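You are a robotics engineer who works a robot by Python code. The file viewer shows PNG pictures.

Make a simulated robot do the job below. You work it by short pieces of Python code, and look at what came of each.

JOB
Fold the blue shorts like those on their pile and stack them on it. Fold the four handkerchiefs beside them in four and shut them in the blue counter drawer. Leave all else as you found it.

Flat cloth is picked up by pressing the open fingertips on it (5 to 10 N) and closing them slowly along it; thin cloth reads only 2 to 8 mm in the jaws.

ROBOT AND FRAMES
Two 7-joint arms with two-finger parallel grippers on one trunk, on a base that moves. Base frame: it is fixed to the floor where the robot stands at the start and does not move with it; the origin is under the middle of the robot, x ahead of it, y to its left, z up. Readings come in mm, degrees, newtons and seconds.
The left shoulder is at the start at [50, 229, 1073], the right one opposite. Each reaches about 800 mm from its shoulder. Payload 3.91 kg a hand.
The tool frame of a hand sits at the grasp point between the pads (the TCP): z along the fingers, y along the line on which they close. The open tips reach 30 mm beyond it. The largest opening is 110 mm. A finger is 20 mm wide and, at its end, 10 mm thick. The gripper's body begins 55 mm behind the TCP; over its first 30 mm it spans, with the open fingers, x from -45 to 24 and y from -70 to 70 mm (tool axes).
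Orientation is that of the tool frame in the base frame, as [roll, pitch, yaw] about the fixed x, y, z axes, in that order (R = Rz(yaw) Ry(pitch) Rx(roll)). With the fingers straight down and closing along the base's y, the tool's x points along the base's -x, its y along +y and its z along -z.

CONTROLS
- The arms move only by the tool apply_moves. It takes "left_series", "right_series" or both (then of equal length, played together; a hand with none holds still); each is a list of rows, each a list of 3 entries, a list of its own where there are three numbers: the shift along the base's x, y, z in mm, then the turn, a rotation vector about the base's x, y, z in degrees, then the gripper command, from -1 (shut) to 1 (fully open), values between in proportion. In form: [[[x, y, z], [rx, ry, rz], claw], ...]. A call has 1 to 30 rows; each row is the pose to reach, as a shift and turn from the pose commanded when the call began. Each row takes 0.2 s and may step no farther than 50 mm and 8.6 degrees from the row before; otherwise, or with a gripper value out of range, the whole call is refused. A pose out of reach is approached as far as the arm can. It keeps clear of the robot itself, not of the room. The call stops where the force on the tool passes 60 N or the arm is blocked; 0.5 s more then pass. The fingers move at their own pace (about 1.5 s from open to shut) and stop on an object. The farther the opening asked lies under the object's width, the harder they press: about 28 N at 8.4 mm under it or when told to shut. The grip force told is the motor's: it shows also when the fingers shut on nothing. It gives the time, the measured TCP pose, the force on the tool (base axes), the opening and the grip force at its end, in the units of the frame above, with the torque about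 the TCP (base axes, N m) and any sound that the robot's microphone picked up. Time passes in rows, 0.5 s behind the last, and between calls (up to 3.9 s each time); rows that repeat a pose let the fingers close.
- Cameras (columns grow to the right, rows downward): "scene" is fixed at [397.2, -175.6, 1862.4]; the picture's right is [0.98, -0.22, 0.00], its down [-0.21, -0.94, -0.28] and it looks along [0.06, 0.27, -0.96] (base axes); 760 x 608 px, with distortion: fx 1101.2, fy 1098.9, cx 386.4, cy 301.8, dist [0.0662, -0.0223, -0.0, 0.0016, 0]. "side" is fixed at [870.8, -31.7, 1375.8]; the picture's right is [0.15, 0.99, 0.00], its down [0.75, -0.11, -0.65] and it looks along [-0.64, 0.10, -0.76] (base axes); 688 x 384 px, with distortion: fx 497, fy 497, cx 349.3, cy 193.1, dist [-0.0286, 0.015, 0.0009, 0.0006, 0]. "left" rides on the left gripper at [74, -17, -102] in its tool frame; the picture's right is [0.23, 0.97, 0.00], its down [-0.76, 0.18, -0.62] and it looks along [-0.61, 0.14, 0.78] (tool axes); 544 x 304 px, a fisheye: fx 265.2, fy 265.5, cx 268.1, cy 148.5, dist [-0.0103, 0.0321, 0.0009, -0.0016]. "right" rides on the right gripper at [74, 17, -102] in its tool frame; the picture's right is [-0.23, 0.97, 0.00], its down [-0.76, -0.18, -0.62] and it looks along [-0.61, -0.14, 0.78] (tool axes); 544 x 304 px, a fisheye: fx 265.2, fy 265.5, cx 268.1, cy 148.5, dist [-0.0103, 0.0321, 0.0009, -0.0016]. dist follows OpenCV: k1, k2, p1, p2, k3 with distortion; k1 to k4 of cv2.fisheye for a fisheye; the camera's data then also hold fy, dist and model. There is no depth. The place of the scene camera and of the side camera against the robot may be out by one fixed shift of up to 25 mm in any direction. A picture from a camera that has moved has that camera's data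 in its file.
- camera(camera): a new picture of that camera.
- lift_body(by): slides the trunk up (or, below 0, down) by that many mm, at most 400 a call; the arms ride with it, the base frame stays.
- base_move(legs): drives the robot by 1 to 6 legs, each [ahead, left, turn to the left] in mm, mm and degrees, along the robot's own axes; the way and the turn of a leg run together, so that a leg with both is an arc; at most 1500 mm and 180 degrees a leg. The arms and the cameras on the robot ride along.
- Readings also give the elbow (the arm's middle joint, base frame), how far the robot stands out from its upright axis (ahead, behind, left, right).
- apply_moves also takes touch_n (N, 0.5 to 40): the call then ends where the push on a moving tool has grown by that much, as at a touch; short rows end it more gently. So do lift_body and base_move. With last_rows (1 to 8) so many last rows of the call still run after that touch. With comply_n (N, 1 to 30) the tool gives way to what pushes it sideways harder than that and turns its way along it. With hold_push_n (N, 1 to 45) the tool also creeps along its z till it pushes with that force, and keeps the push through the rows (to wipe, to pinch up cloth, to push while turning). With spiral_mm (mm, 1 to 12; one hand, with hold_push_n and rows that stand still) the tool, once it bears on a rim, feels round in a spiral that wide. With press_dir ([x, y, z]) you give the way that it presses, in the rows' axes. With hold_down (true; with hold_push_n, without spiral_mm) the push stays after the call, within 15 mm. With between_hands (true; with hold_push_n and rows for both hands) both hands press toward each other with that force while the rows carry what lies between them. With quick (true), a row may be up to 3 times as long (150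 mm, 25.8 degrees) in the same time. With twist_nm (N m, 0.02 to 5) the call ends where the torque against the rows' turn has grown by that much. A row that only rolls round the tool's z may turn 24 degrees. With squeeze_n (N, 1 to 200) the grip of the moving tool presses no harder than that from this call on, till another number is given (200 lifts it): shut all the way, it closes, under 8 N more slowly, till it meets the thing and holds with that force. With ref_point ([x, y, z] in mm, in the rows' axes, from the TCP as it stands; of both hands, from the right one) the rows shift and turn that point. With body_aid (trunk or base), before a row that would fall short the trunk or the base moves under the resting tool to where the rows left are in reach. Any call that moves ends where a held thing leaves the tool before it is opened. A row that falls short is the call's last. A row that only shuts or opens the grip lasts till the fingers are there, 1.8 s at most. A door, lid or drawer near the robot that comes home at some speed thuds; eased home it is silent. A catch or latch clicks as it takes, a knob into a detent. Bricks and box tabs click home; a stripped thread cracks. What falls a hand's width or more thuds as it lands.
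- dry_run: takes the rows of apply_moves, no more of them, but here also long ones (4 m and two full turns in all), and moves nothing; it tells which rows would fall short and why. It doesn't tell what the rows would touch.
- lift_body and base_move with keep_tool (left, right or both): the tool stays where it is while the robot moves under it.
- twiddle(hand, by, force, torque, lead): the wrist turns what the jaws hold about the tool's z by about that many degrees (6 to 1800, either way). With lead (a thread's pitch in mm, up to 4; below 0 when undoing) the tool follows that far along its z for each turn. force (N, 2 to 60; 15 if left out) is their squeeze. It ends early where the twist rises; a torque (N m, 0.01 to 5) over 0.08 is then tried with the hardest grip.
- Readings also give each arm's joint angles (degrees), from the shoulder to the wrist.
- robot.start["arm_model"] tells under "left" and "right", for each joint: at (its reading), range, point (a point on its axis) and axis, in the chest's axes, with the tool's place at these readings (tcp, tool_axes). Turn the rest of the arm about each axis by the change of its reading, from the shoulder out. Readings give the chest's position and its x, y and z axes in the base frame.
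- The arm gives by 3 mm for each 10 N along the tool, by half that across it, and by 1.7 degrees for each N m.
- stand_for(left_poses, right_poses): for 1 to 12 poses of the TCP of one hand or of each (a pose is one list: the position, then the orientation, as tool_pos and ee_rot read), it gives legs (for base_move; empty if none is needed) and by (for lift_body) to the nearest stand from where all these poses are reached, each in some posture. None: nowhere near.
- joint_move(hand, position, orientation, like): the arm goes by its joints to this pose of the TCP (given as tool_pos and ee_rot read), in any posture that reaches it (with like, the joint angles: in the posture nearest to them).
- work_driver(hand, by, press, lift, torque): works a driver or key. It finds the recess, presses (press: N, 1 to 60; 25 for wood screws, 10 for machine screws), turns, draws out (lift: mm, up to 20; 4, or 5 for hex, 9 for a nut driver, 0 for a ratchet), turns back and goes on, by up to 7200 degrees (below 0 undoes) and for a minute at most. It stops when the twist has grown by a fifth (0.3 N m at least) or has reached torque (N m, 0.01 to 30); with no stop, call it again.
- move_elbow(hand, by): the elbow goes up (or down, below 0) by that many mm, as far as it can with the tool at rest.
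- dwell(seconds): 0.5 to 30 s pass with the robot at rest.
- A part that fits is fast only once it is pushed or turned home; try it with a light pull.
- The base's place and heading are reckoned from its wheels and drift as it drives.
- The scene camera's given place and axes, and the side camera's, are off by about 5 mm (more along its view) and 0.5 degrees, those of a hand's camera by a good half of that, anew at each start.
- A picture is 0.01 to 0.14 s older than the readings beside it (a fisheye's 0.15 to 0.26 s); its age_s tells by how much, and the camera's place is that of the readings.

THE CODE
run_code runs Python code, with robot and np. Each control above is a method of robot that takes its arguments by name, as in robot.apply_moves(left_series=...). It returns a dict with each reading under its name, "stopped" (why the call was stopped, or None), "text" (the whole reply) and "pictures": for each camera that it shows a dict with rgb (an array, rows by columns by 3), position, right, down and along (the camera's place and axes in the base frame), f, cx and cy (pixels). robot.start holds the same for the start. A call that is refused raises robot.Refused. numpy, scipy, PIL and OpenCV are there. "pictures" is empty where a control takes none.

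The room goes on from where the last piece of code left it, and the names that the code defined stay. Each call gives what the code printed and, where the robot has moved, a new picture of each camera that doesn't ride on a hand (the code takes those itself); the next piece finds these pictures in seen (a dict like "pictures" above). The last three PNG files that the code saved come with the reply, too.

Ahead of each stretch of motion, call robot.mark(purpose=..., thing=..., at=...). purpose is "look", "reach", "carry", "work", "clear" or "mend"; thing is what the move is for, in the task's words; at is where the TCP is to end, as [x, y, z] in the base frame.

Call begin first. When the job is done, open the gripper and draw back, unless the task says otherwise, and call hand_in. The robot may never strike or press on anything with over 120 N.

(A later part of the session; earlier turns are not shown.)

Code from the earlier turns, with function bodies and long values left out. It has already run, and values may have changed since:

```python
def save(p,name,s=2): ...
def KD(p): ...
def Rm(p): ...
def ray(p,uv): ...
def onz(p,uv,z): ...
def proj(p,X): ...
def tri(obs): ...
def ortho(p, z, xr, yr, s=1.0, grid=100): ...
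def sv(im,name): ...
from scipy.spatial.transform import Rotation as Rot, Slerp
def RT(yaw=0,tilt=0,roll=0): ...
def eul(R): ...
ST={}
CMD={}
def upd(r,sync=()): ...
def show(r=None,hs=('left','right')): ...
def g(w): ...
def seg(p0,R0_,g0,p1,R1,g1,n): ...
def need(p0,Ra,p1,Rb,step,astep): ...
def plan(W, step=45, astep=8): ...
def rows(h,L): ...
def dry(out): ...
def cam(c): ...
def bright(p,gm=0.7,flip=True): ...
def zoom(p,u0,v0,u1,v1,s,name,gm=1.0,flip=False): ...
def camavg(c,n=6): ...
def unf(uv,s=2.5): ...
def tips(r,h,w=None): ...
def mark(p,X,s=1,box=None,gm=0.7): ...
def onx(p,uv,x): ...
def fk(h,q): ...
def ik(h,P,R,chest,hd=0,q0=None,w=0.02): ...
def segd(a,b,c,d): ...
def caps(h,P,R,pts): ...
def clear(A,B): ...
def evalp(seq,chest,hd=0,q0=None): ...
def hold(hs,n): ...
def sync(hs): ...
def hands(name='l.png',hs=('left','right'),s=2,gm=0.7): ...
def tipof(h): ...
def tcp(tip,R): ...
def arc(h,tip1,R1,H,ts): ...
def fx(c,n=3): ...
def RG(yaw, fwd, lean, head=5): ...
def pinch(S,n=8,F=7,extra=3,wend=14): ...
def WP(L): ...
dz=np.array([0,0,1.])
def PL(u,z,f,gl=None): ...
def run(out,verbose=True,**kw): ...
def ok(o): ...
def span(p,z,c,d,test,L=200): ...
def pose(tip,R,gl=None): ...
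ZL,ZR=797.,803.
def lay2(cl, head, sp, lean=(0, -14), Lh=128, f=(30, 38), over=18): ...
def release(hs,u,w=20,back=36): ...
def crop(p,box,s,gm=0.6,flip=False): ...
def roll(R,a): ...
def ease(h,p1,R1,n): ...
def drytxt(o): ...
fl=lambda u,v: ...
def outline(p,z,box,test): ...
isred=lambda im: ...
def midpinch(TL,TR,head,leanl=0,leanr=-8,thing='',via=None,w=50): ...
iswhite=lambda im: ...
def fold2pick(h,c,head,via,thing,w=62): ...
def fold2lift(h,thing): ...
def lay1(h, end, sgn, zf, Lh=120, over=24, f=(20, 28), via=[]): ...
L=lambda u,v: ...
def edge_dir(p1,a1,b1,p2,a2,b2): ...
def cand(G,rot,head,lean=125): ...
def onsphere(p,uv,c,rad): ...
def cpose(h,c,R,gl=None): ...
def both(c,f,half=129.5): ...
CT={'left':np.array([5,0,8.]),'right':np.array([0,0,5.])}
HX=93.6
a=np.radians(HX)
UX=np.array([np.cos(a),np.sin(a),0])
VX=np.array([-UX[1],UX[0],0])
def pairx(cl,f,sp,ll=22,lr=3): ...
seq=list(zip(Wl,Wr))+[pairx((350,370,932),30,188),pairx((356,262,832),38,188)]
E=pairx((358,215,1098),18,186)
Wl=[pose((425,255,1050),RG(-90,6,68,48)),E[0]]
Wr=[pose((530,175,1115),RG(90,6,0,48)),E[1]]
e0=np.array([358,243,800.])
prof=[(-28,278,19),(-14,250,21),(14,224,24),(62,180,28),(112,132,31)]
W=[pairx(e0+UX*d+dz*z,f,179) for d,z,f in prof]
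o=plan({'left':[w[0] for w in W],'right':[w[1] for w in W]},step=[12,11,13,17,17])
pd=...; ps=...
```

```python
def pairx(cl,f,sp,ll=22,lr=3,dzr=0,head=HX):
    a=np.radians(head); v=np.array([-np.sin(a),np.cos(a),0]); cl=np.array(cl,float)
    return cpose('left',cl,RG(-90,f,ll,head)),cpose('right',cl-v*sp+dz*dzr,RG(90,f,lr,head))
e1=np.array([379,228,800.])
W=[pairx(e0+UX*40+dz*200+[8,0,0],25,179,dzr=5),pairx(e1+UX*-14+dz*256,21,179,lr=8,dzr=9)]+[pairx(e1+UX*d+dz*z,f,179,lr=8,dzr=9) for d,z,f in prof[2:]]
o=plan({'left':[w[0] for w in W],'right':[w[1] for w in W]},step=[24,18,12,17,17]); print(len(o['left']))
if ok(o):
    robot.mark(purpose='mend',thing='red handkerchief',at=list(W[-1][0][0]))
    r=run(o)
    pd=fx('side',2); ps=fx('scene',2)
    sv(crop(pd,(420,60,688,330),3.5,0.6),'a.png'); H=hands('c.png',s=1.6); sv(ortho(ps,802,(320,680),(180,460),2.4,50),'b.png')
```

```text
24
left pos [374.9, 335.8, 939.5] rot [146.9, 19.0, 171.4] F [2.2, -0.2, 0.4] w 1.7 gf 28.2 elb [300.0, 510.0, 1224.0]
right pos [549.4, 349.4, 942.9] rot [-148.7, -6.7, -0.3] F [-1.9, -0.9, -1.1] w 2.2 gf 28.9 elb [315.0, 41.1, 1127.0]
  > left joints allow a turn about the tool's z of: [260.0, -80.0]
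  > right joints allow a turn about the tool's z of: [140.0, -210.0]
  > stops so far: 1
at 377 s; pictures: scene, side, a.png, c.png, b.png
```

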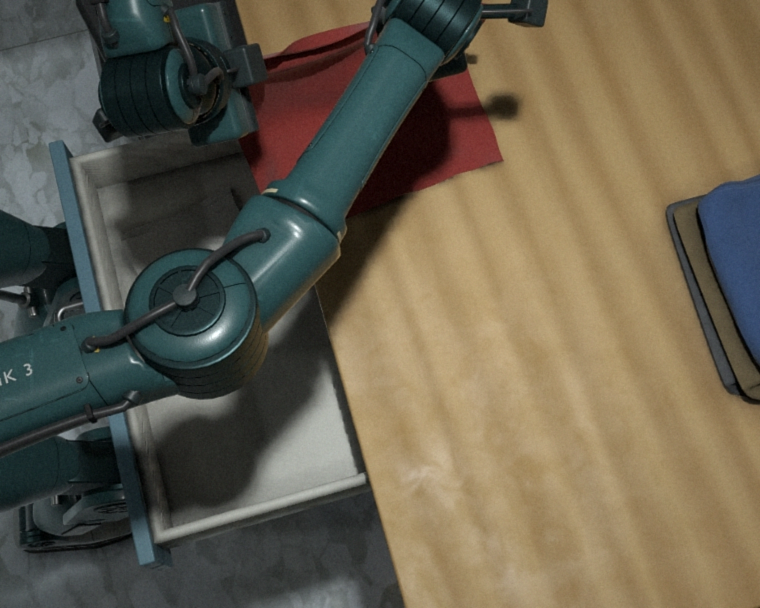

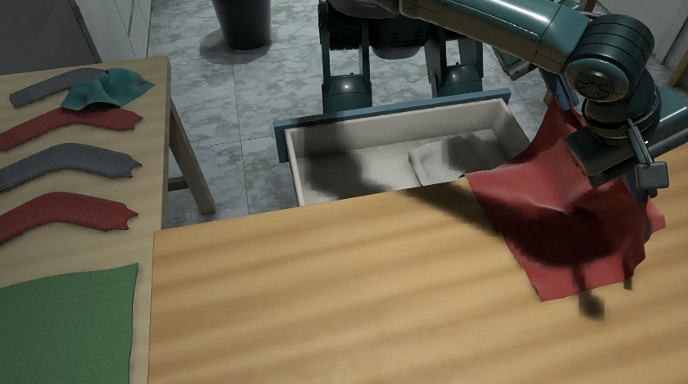

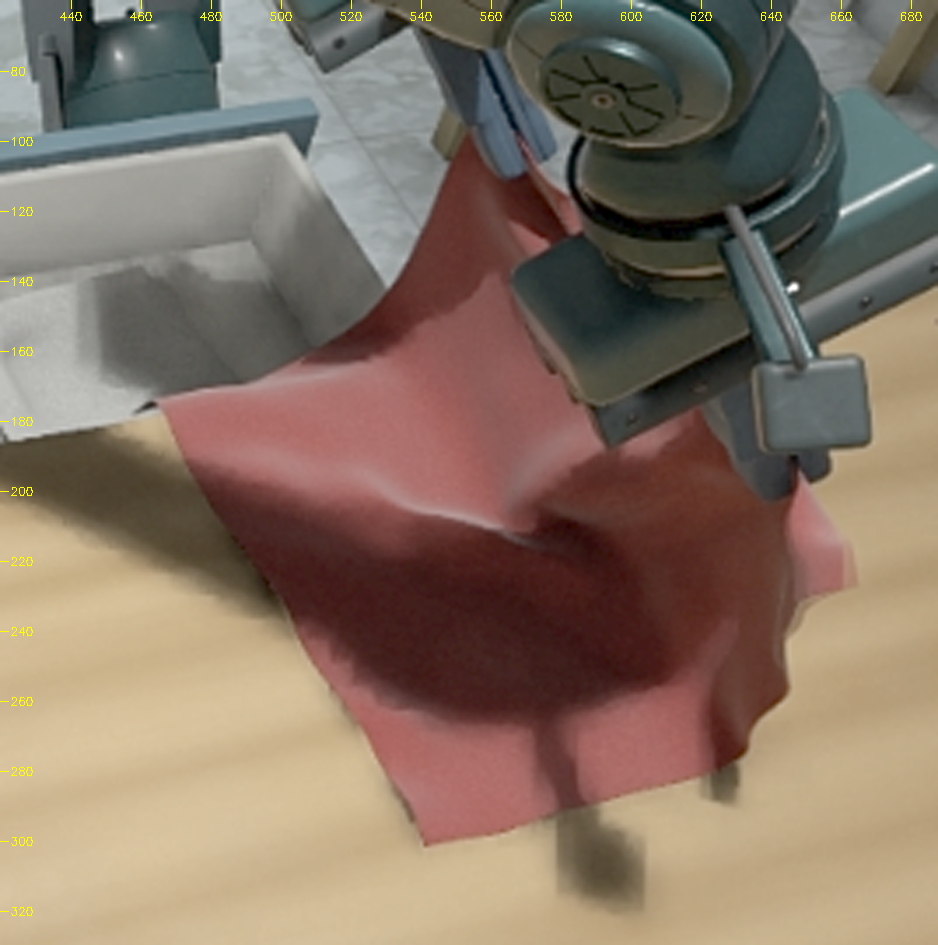

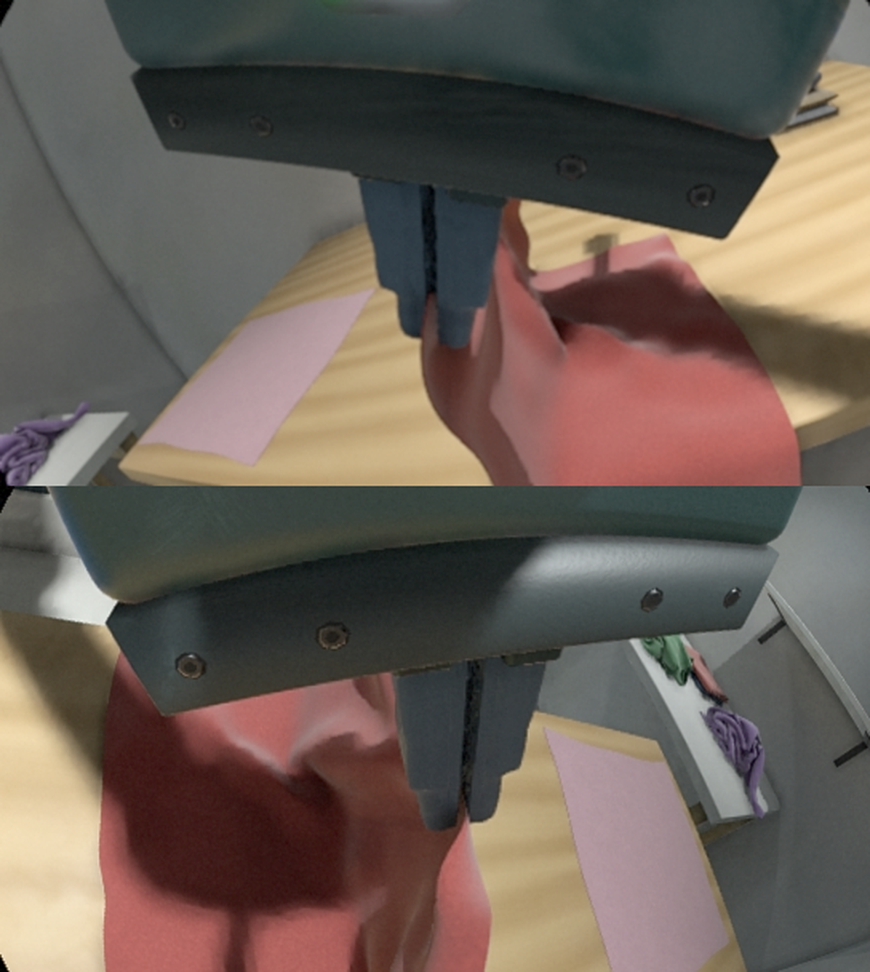

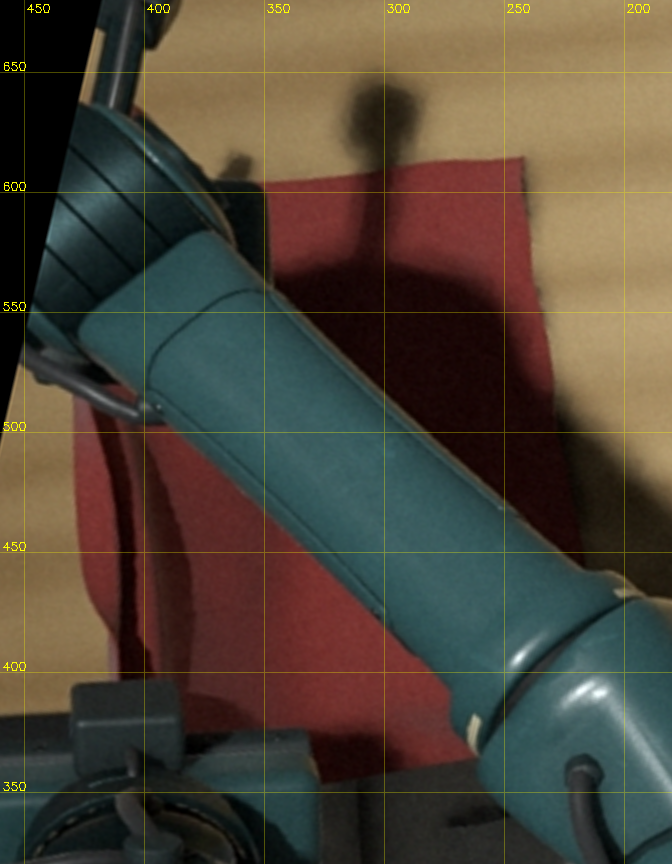

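```python
print(onz(pd,(541,301),802),onz(pd,(466,175),802),onz(pd,(500,231),802))
hd=98.3; a=np.radians(hd); u=np.array([np.cos(a),np.sin(a),0]); v=np.array([-u[1],u[0],0])
LNx={'left':22,'right':5}; YW={'left':-90,'right':90}
cC=np.array([357,207.,ZL]); cG=np.array([*(cC-v*178.5)[:2],ZR])+np.array([0,-3,0])
W={}
for h,c in(('left',cC),('right',cG)):
    dl=RG(YW[h],0,LNx[h],0).apply(CT[h]-[0,0,30]); T=c+u*(dl[2]+6)-v*dl[1]; print(h,dl.round(1),T.round(0))
    W[h]=[pose(T+u*d+dz*z,RG(YW[h],f,LNx[h],hd)) for d,z,f in [(80,100,33),(44,68,35),(14,36,37),(0,13,39)]]
o=plan(W,step=[14,15,13,10]); print(len(o['left']))
if ok(o):
    robot.mark(purpose='work',thing='red handkerchief',at=list(W['left'][-1][0]))
    r=run(o)
    pd=fx('side',2); ps=fx('scene',2)
    sv(crop(pd,(420,60,688,330),3.5,0.6),'a.png'); H=hands('c.png',s=1.6); sv(ortho(ps,802,(320,680),(150,430),2.4,50),'b.png')
```

```text
[[611.9 243.4 802. ]] [[391.5 214.4 802. ]] [[500.4 229.6 802. ]]
left [-0.  12.9 18.5] [366. 233. 797.]
right [ 0.   2.2 24.9] [531. 261. 803.]
15
left pos [358.2, 214.9, 831.1] rot [138.8, 17.2, 173.8] F [1.4, 0.0, 0.4] w 1.7 gf 28.5 elb [299.9, 348.9, 1128.8]
right pos [531.0, 241.4, 837.2] rot [-141.1, -4.0, 5.1] F [-1.0, -1.1, -0.7] w 2.2 gf 28.0 elb [303.0, -61.0, 1056.9]
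  > left joints allow a turn about the tool's z of: [270.0, -80.0]
  > right joints allow a turn about the tool's z of: [180.0, -190.0]
  > stops so far: 1
at 382 s; pictures: scene, side, a.png, c.png, b.png
```

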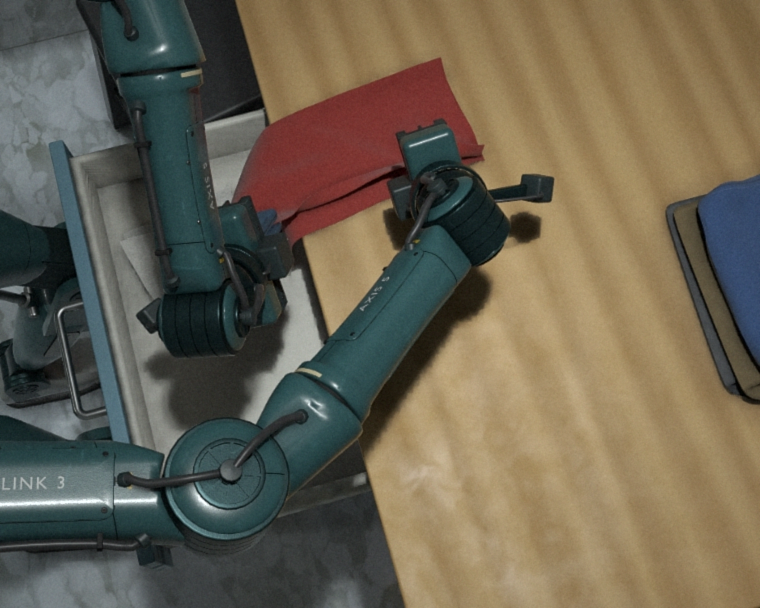

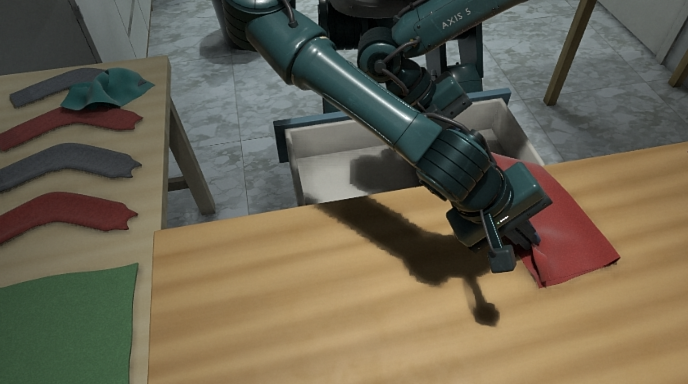

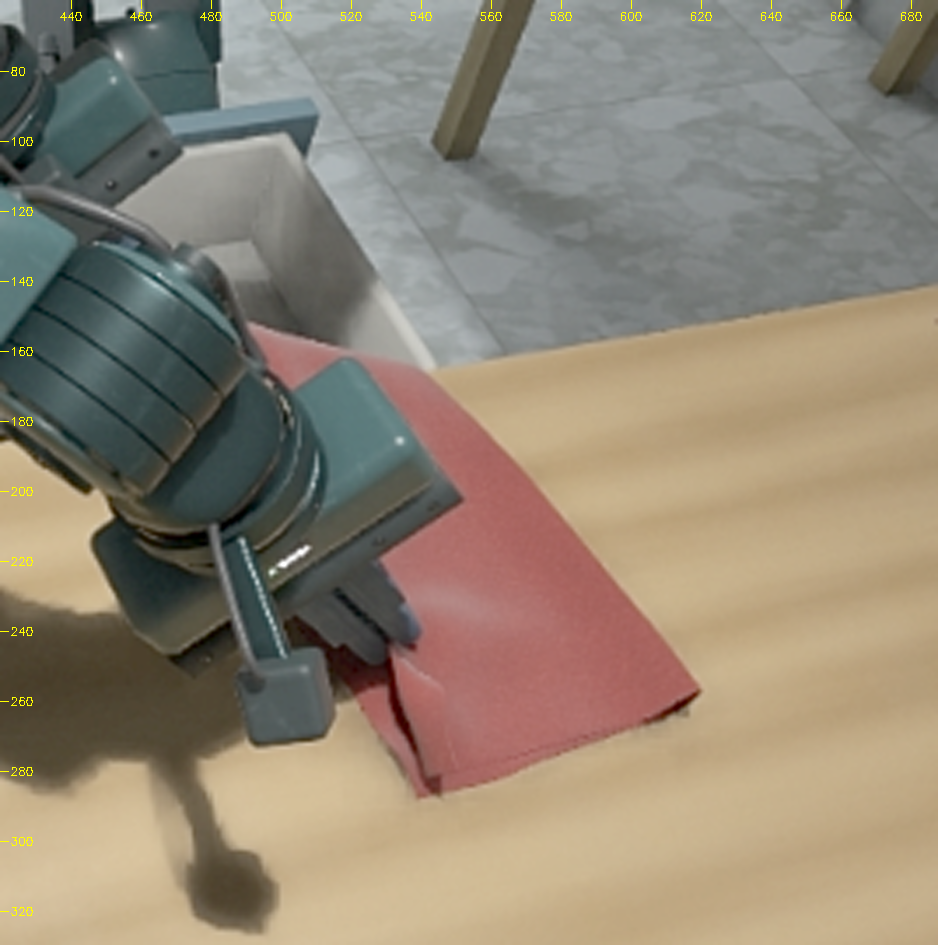

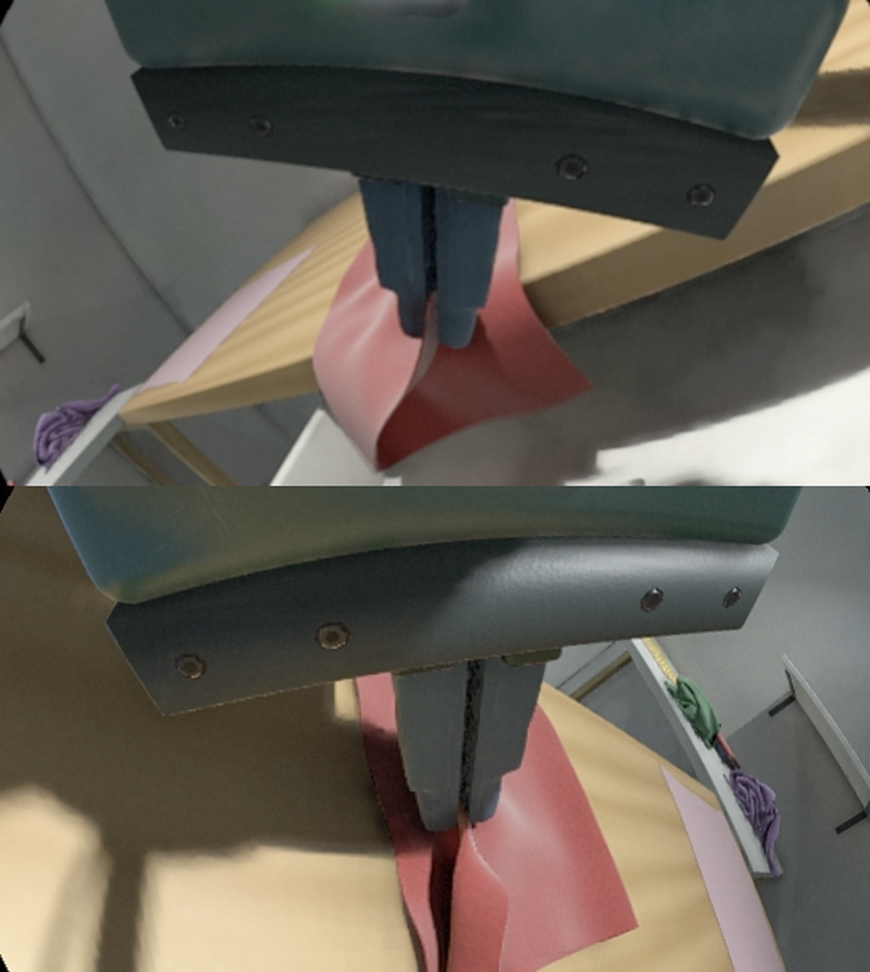

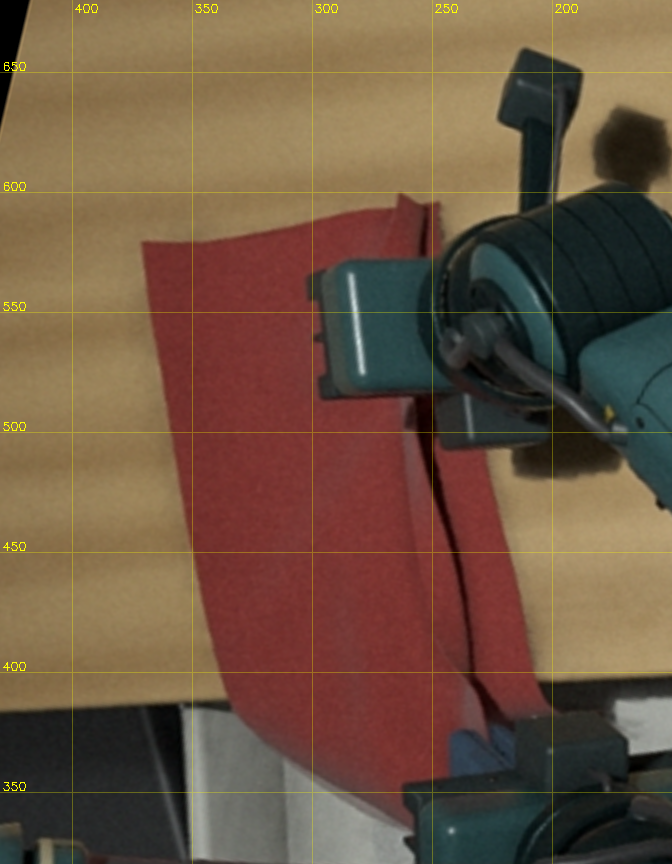

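```python
robot.mark(purpose='clear',thing='red handkerchief',at=list(CMD['right'][0]-u*45))
o=release(('left','right'),u,w=16,back=45)
r=run(o)
pd=fx('side',2); ps=fx('scene',2)
sv(crop(pd,(420,100,688,330),3.5,0.6),'a.png'); H=hands('c.png',s=1.6); sv(ortho(ps,802,(320,680),(150,430),2.4,50),'b.png')
```

```text
left pos [364.3, 174.5, 849.8] rot [138.9, 17.1, 173.9] F [-0.4, -0.4, 0.1] w 15.7 gf 0.1 elb [287.8, 320.0, 1127.0]
right pos [536.5, 202.0, 856.1] rot [-140.7, -4.2, 5.1] F [1.0, -0.6, -0.5] w 16.2 gf 0.1 elb [298.0, -90.9, 1065.0]
  > left joints allow a turn about the tool's z of: [260.0, -80.0]
  > right joints allow a turn about the tool's z of: [180.0, -190.0]
  > stops so far: 1
at 384 s; pictures: scene, side, a.png, c.png, b.png
```

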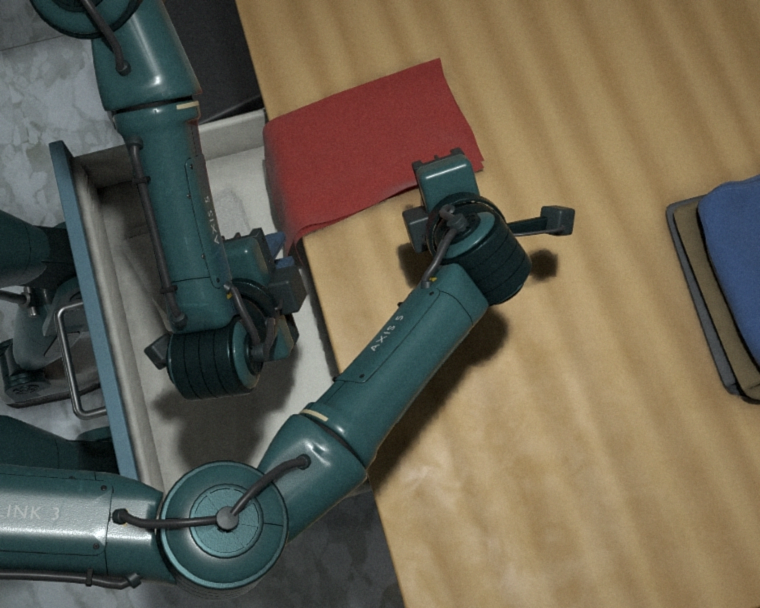

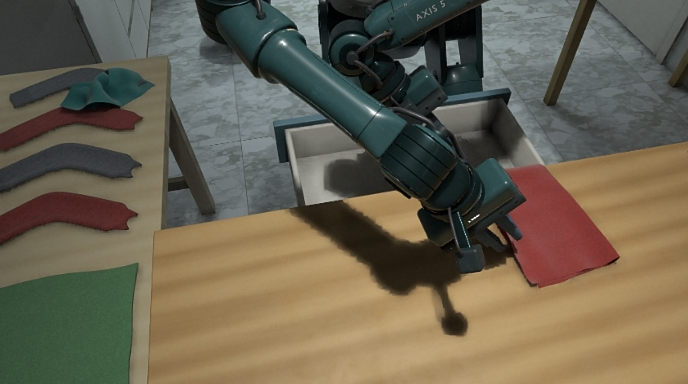

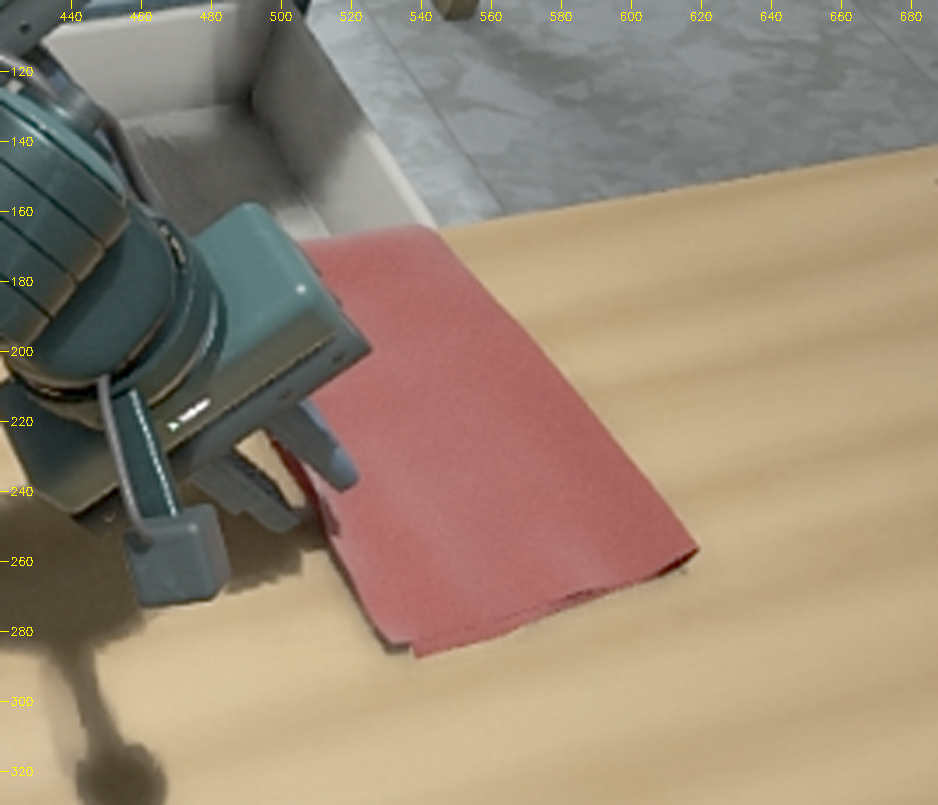

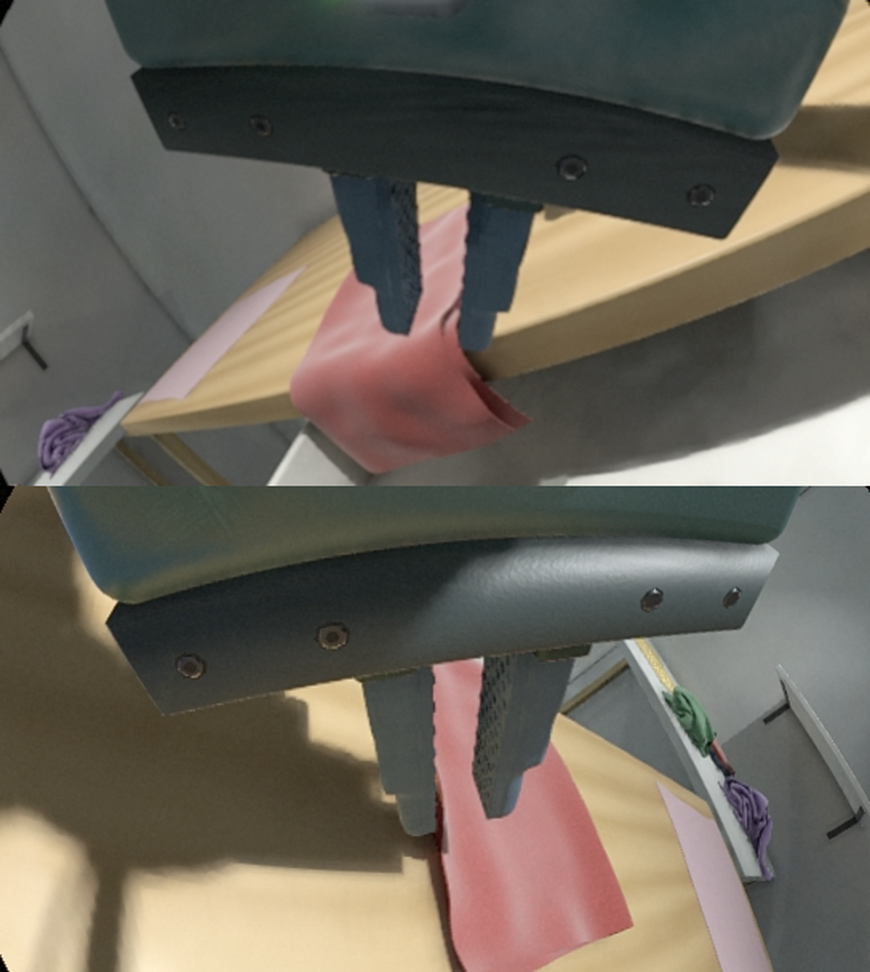

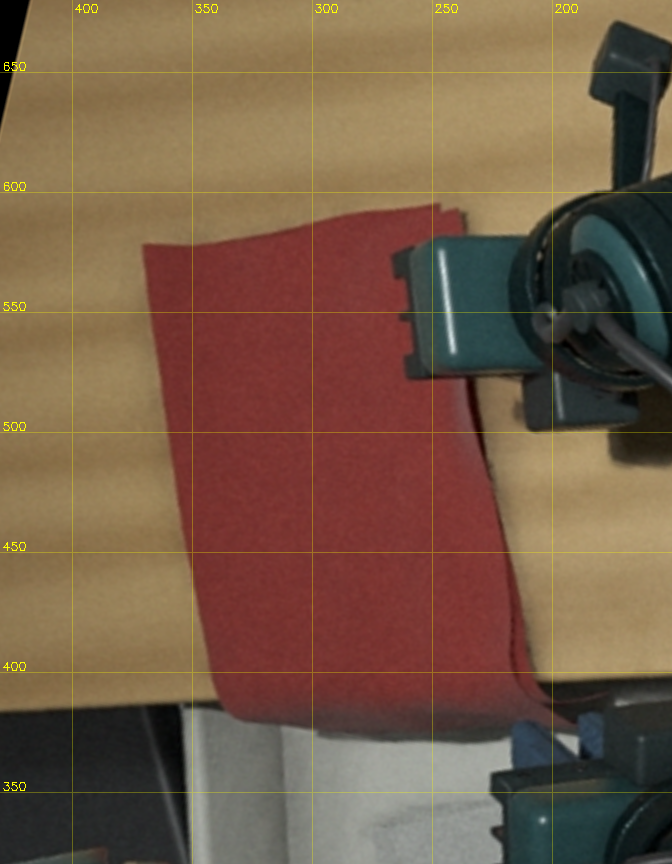

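```python
print(ST['left_joint angles'],ST['stands out'],ST['chest position'])
for hdg,f,yc in [(8,60,275),(8,50,275),(-5,60,290),(-5,50,290),(-20,60,300)]:
    R=RG(-90,f,0,hdg); T=np.array([388,yc,790.])
    Wl=[pose((350,200,860),RG(-90,42,10,55)),pose(T+[-50,0,5],R),pose(T+[-40,0,-20],R),pose(T+[0,0,5],R)]
    print(hdg,f,drytxt(plan({'left':Wl}))[:200])
    evalp([{'left':w[:2],'right':pose((567,332,805),RG(90,0,22,98))[:2]} for w in Wl[2:]],np.array(ST['chest position']),0,{h:np.array(ST[h+'_joint angles']) for h in('left','right')})
```

```text
[91.0, -22.7, -120.7, 70.3, 84.9, -101.9, 92.7] [680.0, 300.0, 300.0, 380.0] [-41.9, 226.5, 1132.5]
8 60 every row is in reach
l e=   0 q=[  87  -11 -145  115   30 -100   70] elb=[ 309  385 1102] r e=   0 q=[  85  -17 -116   38  -92   57   53] elb=[ 298  103 1099]  clear 83
l e=   0 q=[  94   -8 -143  115   31  -93   65] elb=[ 314  402 1137] r e=   0 q=[  85  -17 -116   38  -92   57   53] elb=[ 298  103 1099]  clear 82
8 50 every row is in reach
l e=   0 q=[  97  -12 -145  118   39  -84   71] elb=[ 308  378 1153] r e=   0 q=[  85  -17 -116   38  -92   57   53] elb=[ 298  103 1099]  clear 82
l e=   0 q=[ 103   -9 -143  117   40  -78   65] elb=[ 309  397 1184] r e=   0 q=[  85  -17 -116   38  -92   57   53] elb=[ 298  103 1099]  clear 73
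-5 60 every row is in reach
l e=   0 q=[  83    5 -145  122    6  -98   55] elb=[ 314  469 1079] r e=   0 q=[  85  -17 -116   38  -92   57   53] elb=[ 298  103 1099]  clear 128
l e=   0 q=[  90    8 -143  122    9  -91   52] elb=[ 317  485 1116] r e=   0 q=[  85  -17 -116   38  -92   57   53] elb=[ 298  103 1099]  clear 103
-5 50 every row is in reach
l e=   0 q=[  92    3 -145  125   17  -85   57] elb=[ 319  461 1128] r e=   0 q=[  85  -17 -116   38  -92   57   53] elb=[ 298  103 1099]  clear 124
l e=   0 q=[  99    6 -143  123   20  -77   53] elb=[ 316  477 1163] r e=   0 q=[  85  -17 -116   38  -92   57   53] elb=[ 298  103 1099]  clear 84
-20 60 every row is in reach
l e=   0 q=[  81   22 -145  126  -16  -84   39] elb=[ 294  560 1072] r e=   0 q=[  85  -17 -116   38  -92   57   53] elb=[ 298  103 1099]  clear 151
l e=   0 q=[  88   24 -143  125  -12  -76   38] elb=[ 296  570 1107] r e=   0 q=[  85  -17 -116   38  -92   57   53] elb=[ 298  103 1099]  clear 108
at 384 s; pictures: scene, side
```

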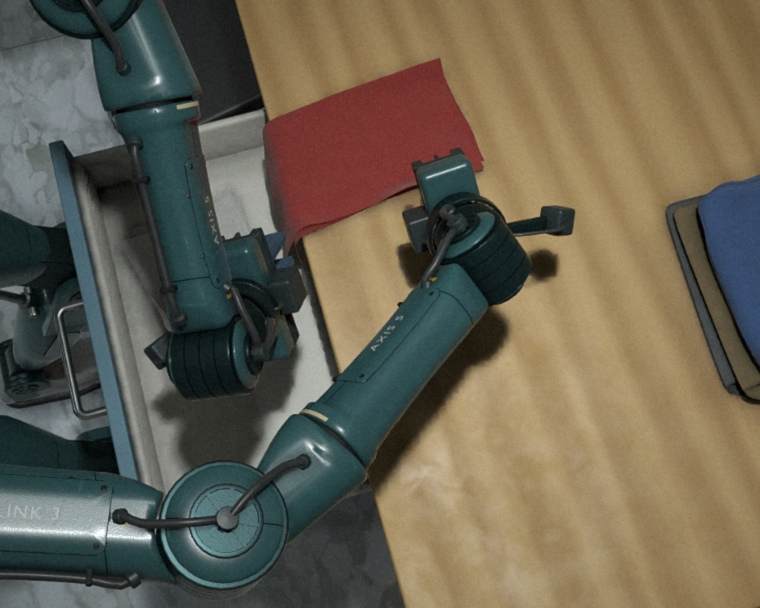

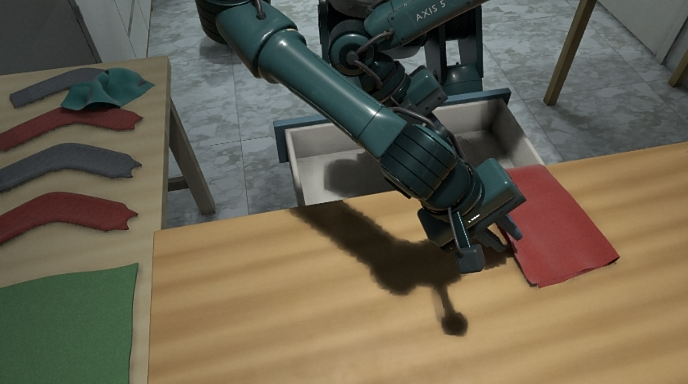

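```python
Rp=RG(90,0,22,98); Tp=np.array([546,326.,ZR+3.5]); Re=RG(-90,62,0,5)
robot.mark(purpose='reach',thing='red handkerchief',at=list(tcp(Tp,Rp)))
Wr=[pose((540,270,850),RG(90,15,15,98),g(60)),pose(Tp+dz*25,Rp,g(60)),pose(Tp+dz*9,Rp,g(60))]
Wl=[pose((345,205,865),RG(-90,42,12,60),g(40)),pose((320,255,830),RG(-90,58,2,15),g(40)),pose((320,268,812),Re,g(40))]
o=plan({'left':Wl,'right':Wr},step=[30,25,10])
if ok(o):
    r=run(o,verbose=False)
    r=run(hold(('right',),4),verbose=False,hold_push_n=4,press_dir=[0,0,-1]); sync(('right',)); print('pressed',r['right_tool_pos'],r['right_force'],r['right_moment'])
    pr=camavg('right',2); sv(crop(pr,(100,100,500,304),2.5,0.6,True),'b.png')
    robot.mark(purpose='work',thing='red handkerchief',at=list(CMD['right'][0]+[30,0,0]))
    p,R=CMD['right']; o={'right':[(p+np.array([30,1,0])*t,Rot.from_euler('z',-3*t,degrees=True)*R,g(60)) for t in np.linspace(1/6,1,6)]}
    r=run(o,hold_push_n=4,press_dir=[0,0,-1]); sync(('right',))
    pd=fx('side',2); ps=fx('scene',2)
    sv(crop(pd,(420,100,688,330),3.5,0.6),'a.png'); H=hands('c.png',s=1.8)
```

```text
pressed [534.7, 324.6, 835.4] [-1.4, -1.0, 4.1] [0.0, -0.03, 0.02]
right pos [563.7, 326.2, 835.2] rot [179.9, -22.0, 5.0] F [-1.5, -1.3, 3.9] w 59.6 gf 0.1 elb [294.1, 112.1, 1098.0]
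  > right joints allow a turn about the tool's z of: [120.0, -220.0]
  > stops so far: 1
at 391 s; pictures: scene, side, b.png, a.png, c.png
```

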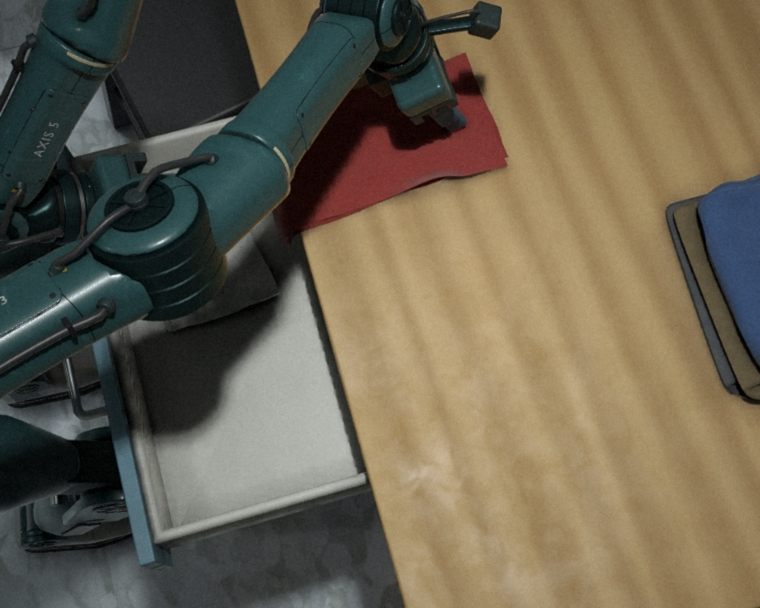

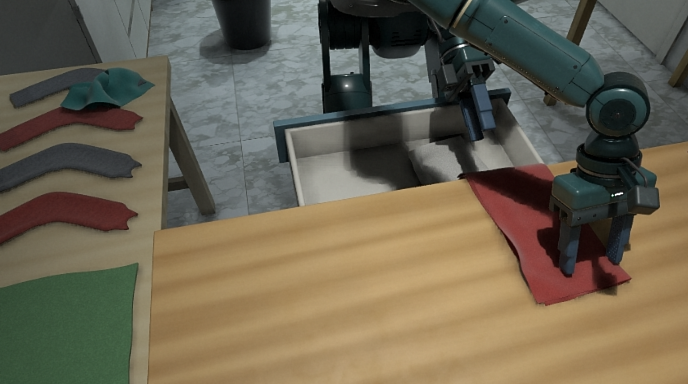

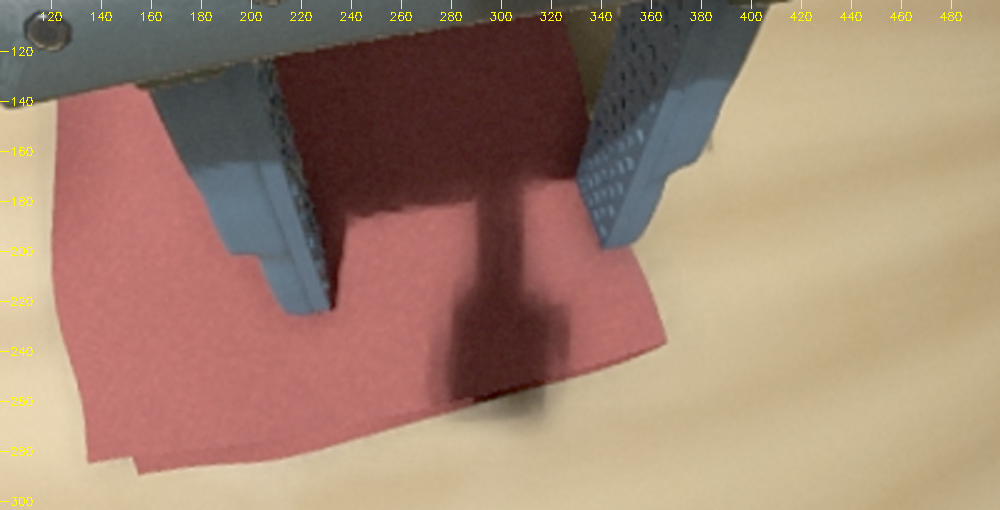

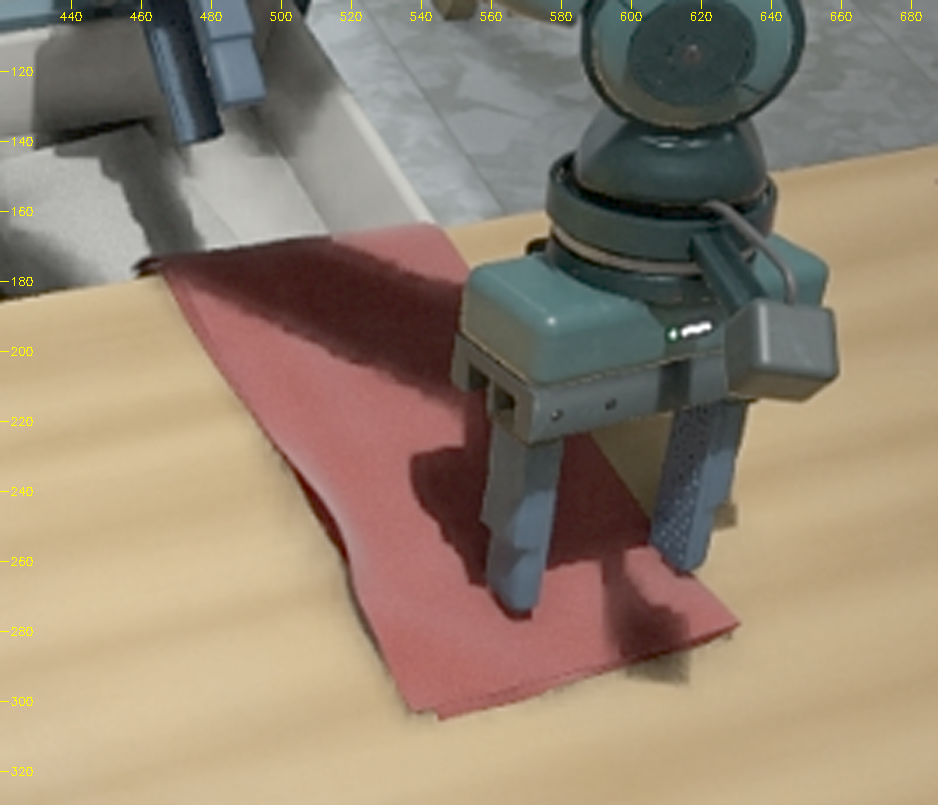

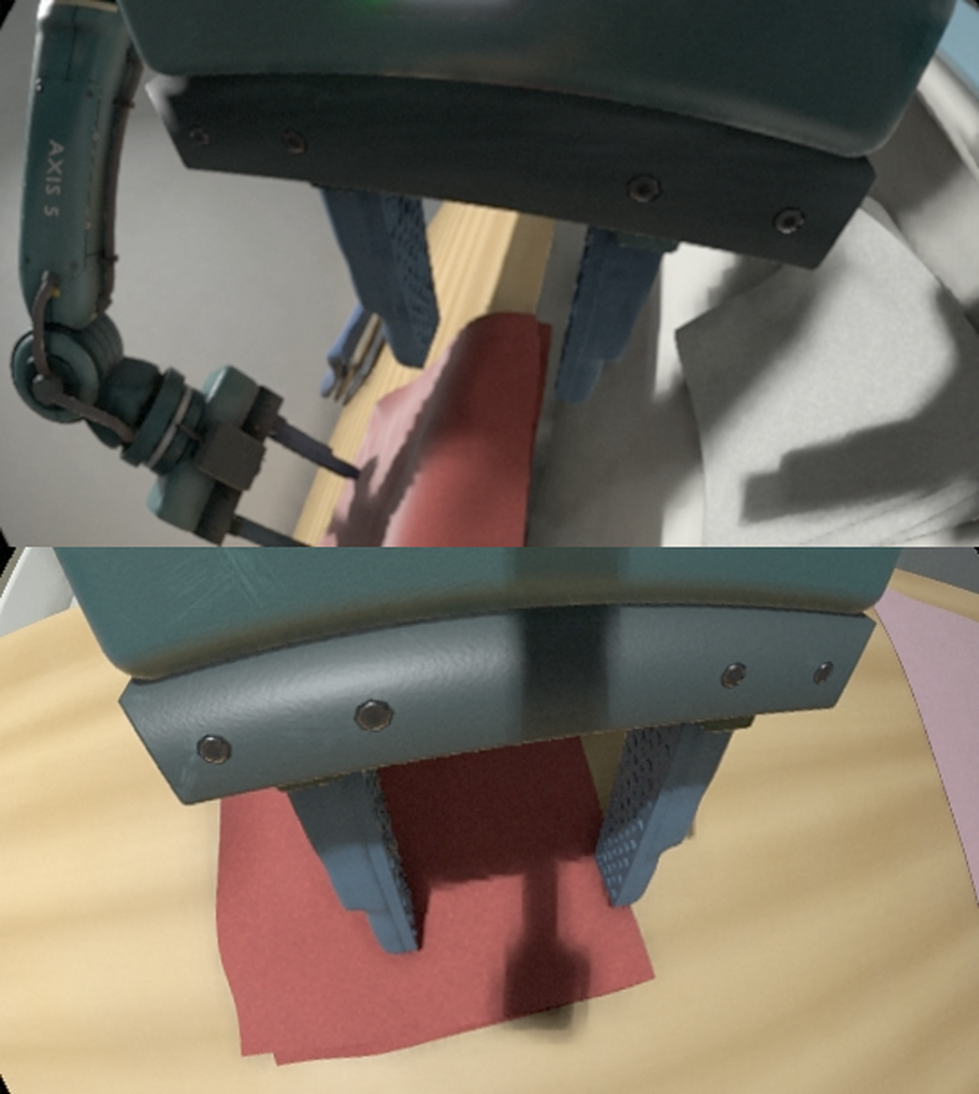

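```python
pl=H['left']
print('bottom corner',tri([(pl,fl(551/1.8,324/1.8)),(ps,(289,242)),(pd,(458,177))]),tri([(pl,fl(551/1.8,324/1.8)),(ps,(289,242))]))
sv(crop(ps,(250,190,330,270),8,0.45),'a.png'); sv(crop(pl,(200,130,380,304),5,0.55,True),'c.png')
def onx(p,uv,x):
    d=ray(p,uv)[0];o=np.array(p['position']);return (o+d*(x-o[0])/d[0]).round(0)
for x in(360,370,380): print(x,[onx(pl,fl(*uv),x) for uv in[(296,176),(306,180),(299,230),(294,270),(292,302)]])
print('counter edge top/bottom',[onx(pl,fl(*uv),400) for uv in[(288,118),(307,122)]])
```

```text
bottom corner (array([375.8, 213.8, 771.6]), [4.2, 6.6, 6.2]) (array([380.3, 213.9, 766.5]), [3.1, 3.1])
360 [array([360., 224., 784.]), array([360., 223., 775.]), array([360., 265., 770.]), array([360., 296., 766.]), array([360., 319., 761.])]
370 [array([370., 218., 780.]), array([370., 217., 770.]), array([370., 262., 765.]), array([370., 294., 761.]), array([370., 318., 755.])]
380 [array([380., 212., 776.]), array([380., 211., 765.]), array([380., 258., 760.]), array([380., 292., 755.]), array([380., 318., 749.])]
counter edge top/bottom [array([400., 138., 794.]), array([400., 128., 771.])]
at 391 s; pictures: a.png, c.png
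```

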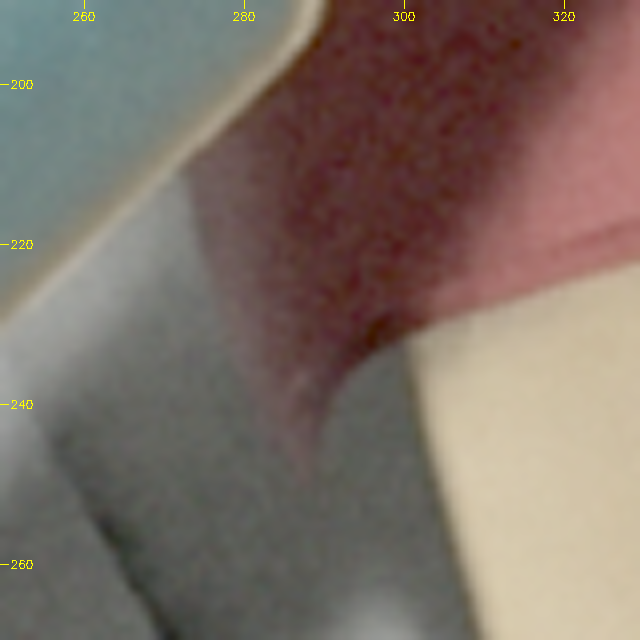

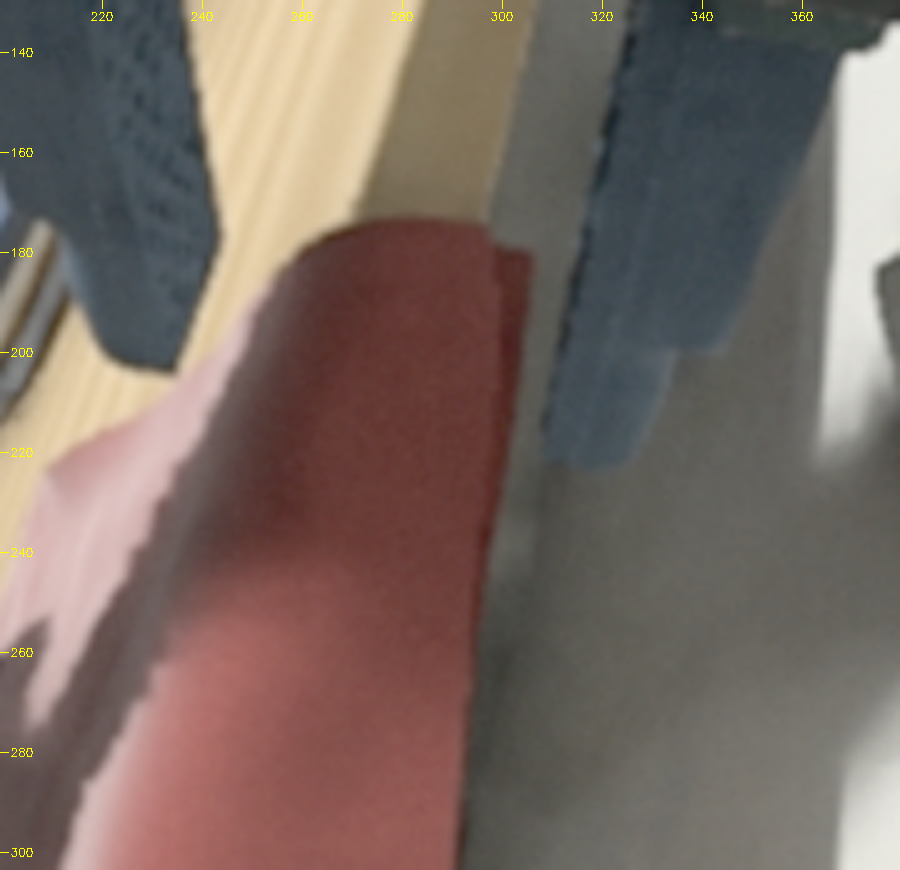

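```python
p,R=CMD['right']; r=run({'right':[(p+np.array([13,1,0])*t,R,g(60)) for t in (.33,.66,1)]},verbose=False,hold_push_n=4,press_dir=[0,0,-1]); sync(('right',))
Re=RG(-90,68,0,5); n_=Re.apply([0,1,0]); n_=n_ if n_[2]>0 else -n_; print(n_)
def lowf(x,y,z,w,R=None): 
    R=R or Re; n=R.apply([0,1,0]); n=n if n[2]>0 else -n
    return pose(np.array([x,y,z])+n*w/2,R,g(w))
robot.mark(purpose='reach',thing='red handkerchief',at=list(lowf(383,277,792,2)[0]))
o=plan({'left':[lowf(342,274,764,40)]},step=14)
if ok(o):
    r=run(o); pl=camavg('left',3); sv(crop(pl,(170,110,400,304),4.5,0.55,True),'c.png')
    print(drytxt(plan({'left':[lowf(383,277,764,40),lowf(383,277,792,40)]})))
```

```text
[0.3731811  0.03264912 0.92718385]
left pos [322.3, 272.4, 793.5] rot [111.9, 0.1, 94.9] F [-0.7, -0.2, -0.1] w 39.8 gf 0.0 elb [308.1, 391.2, 1081.0]
  > left joints allow a turn about the tool's z of: [240.0, -180.0]
  > stops so far: 1
every row is in reach
at 394 s; pictures: scene, side, c.png
```

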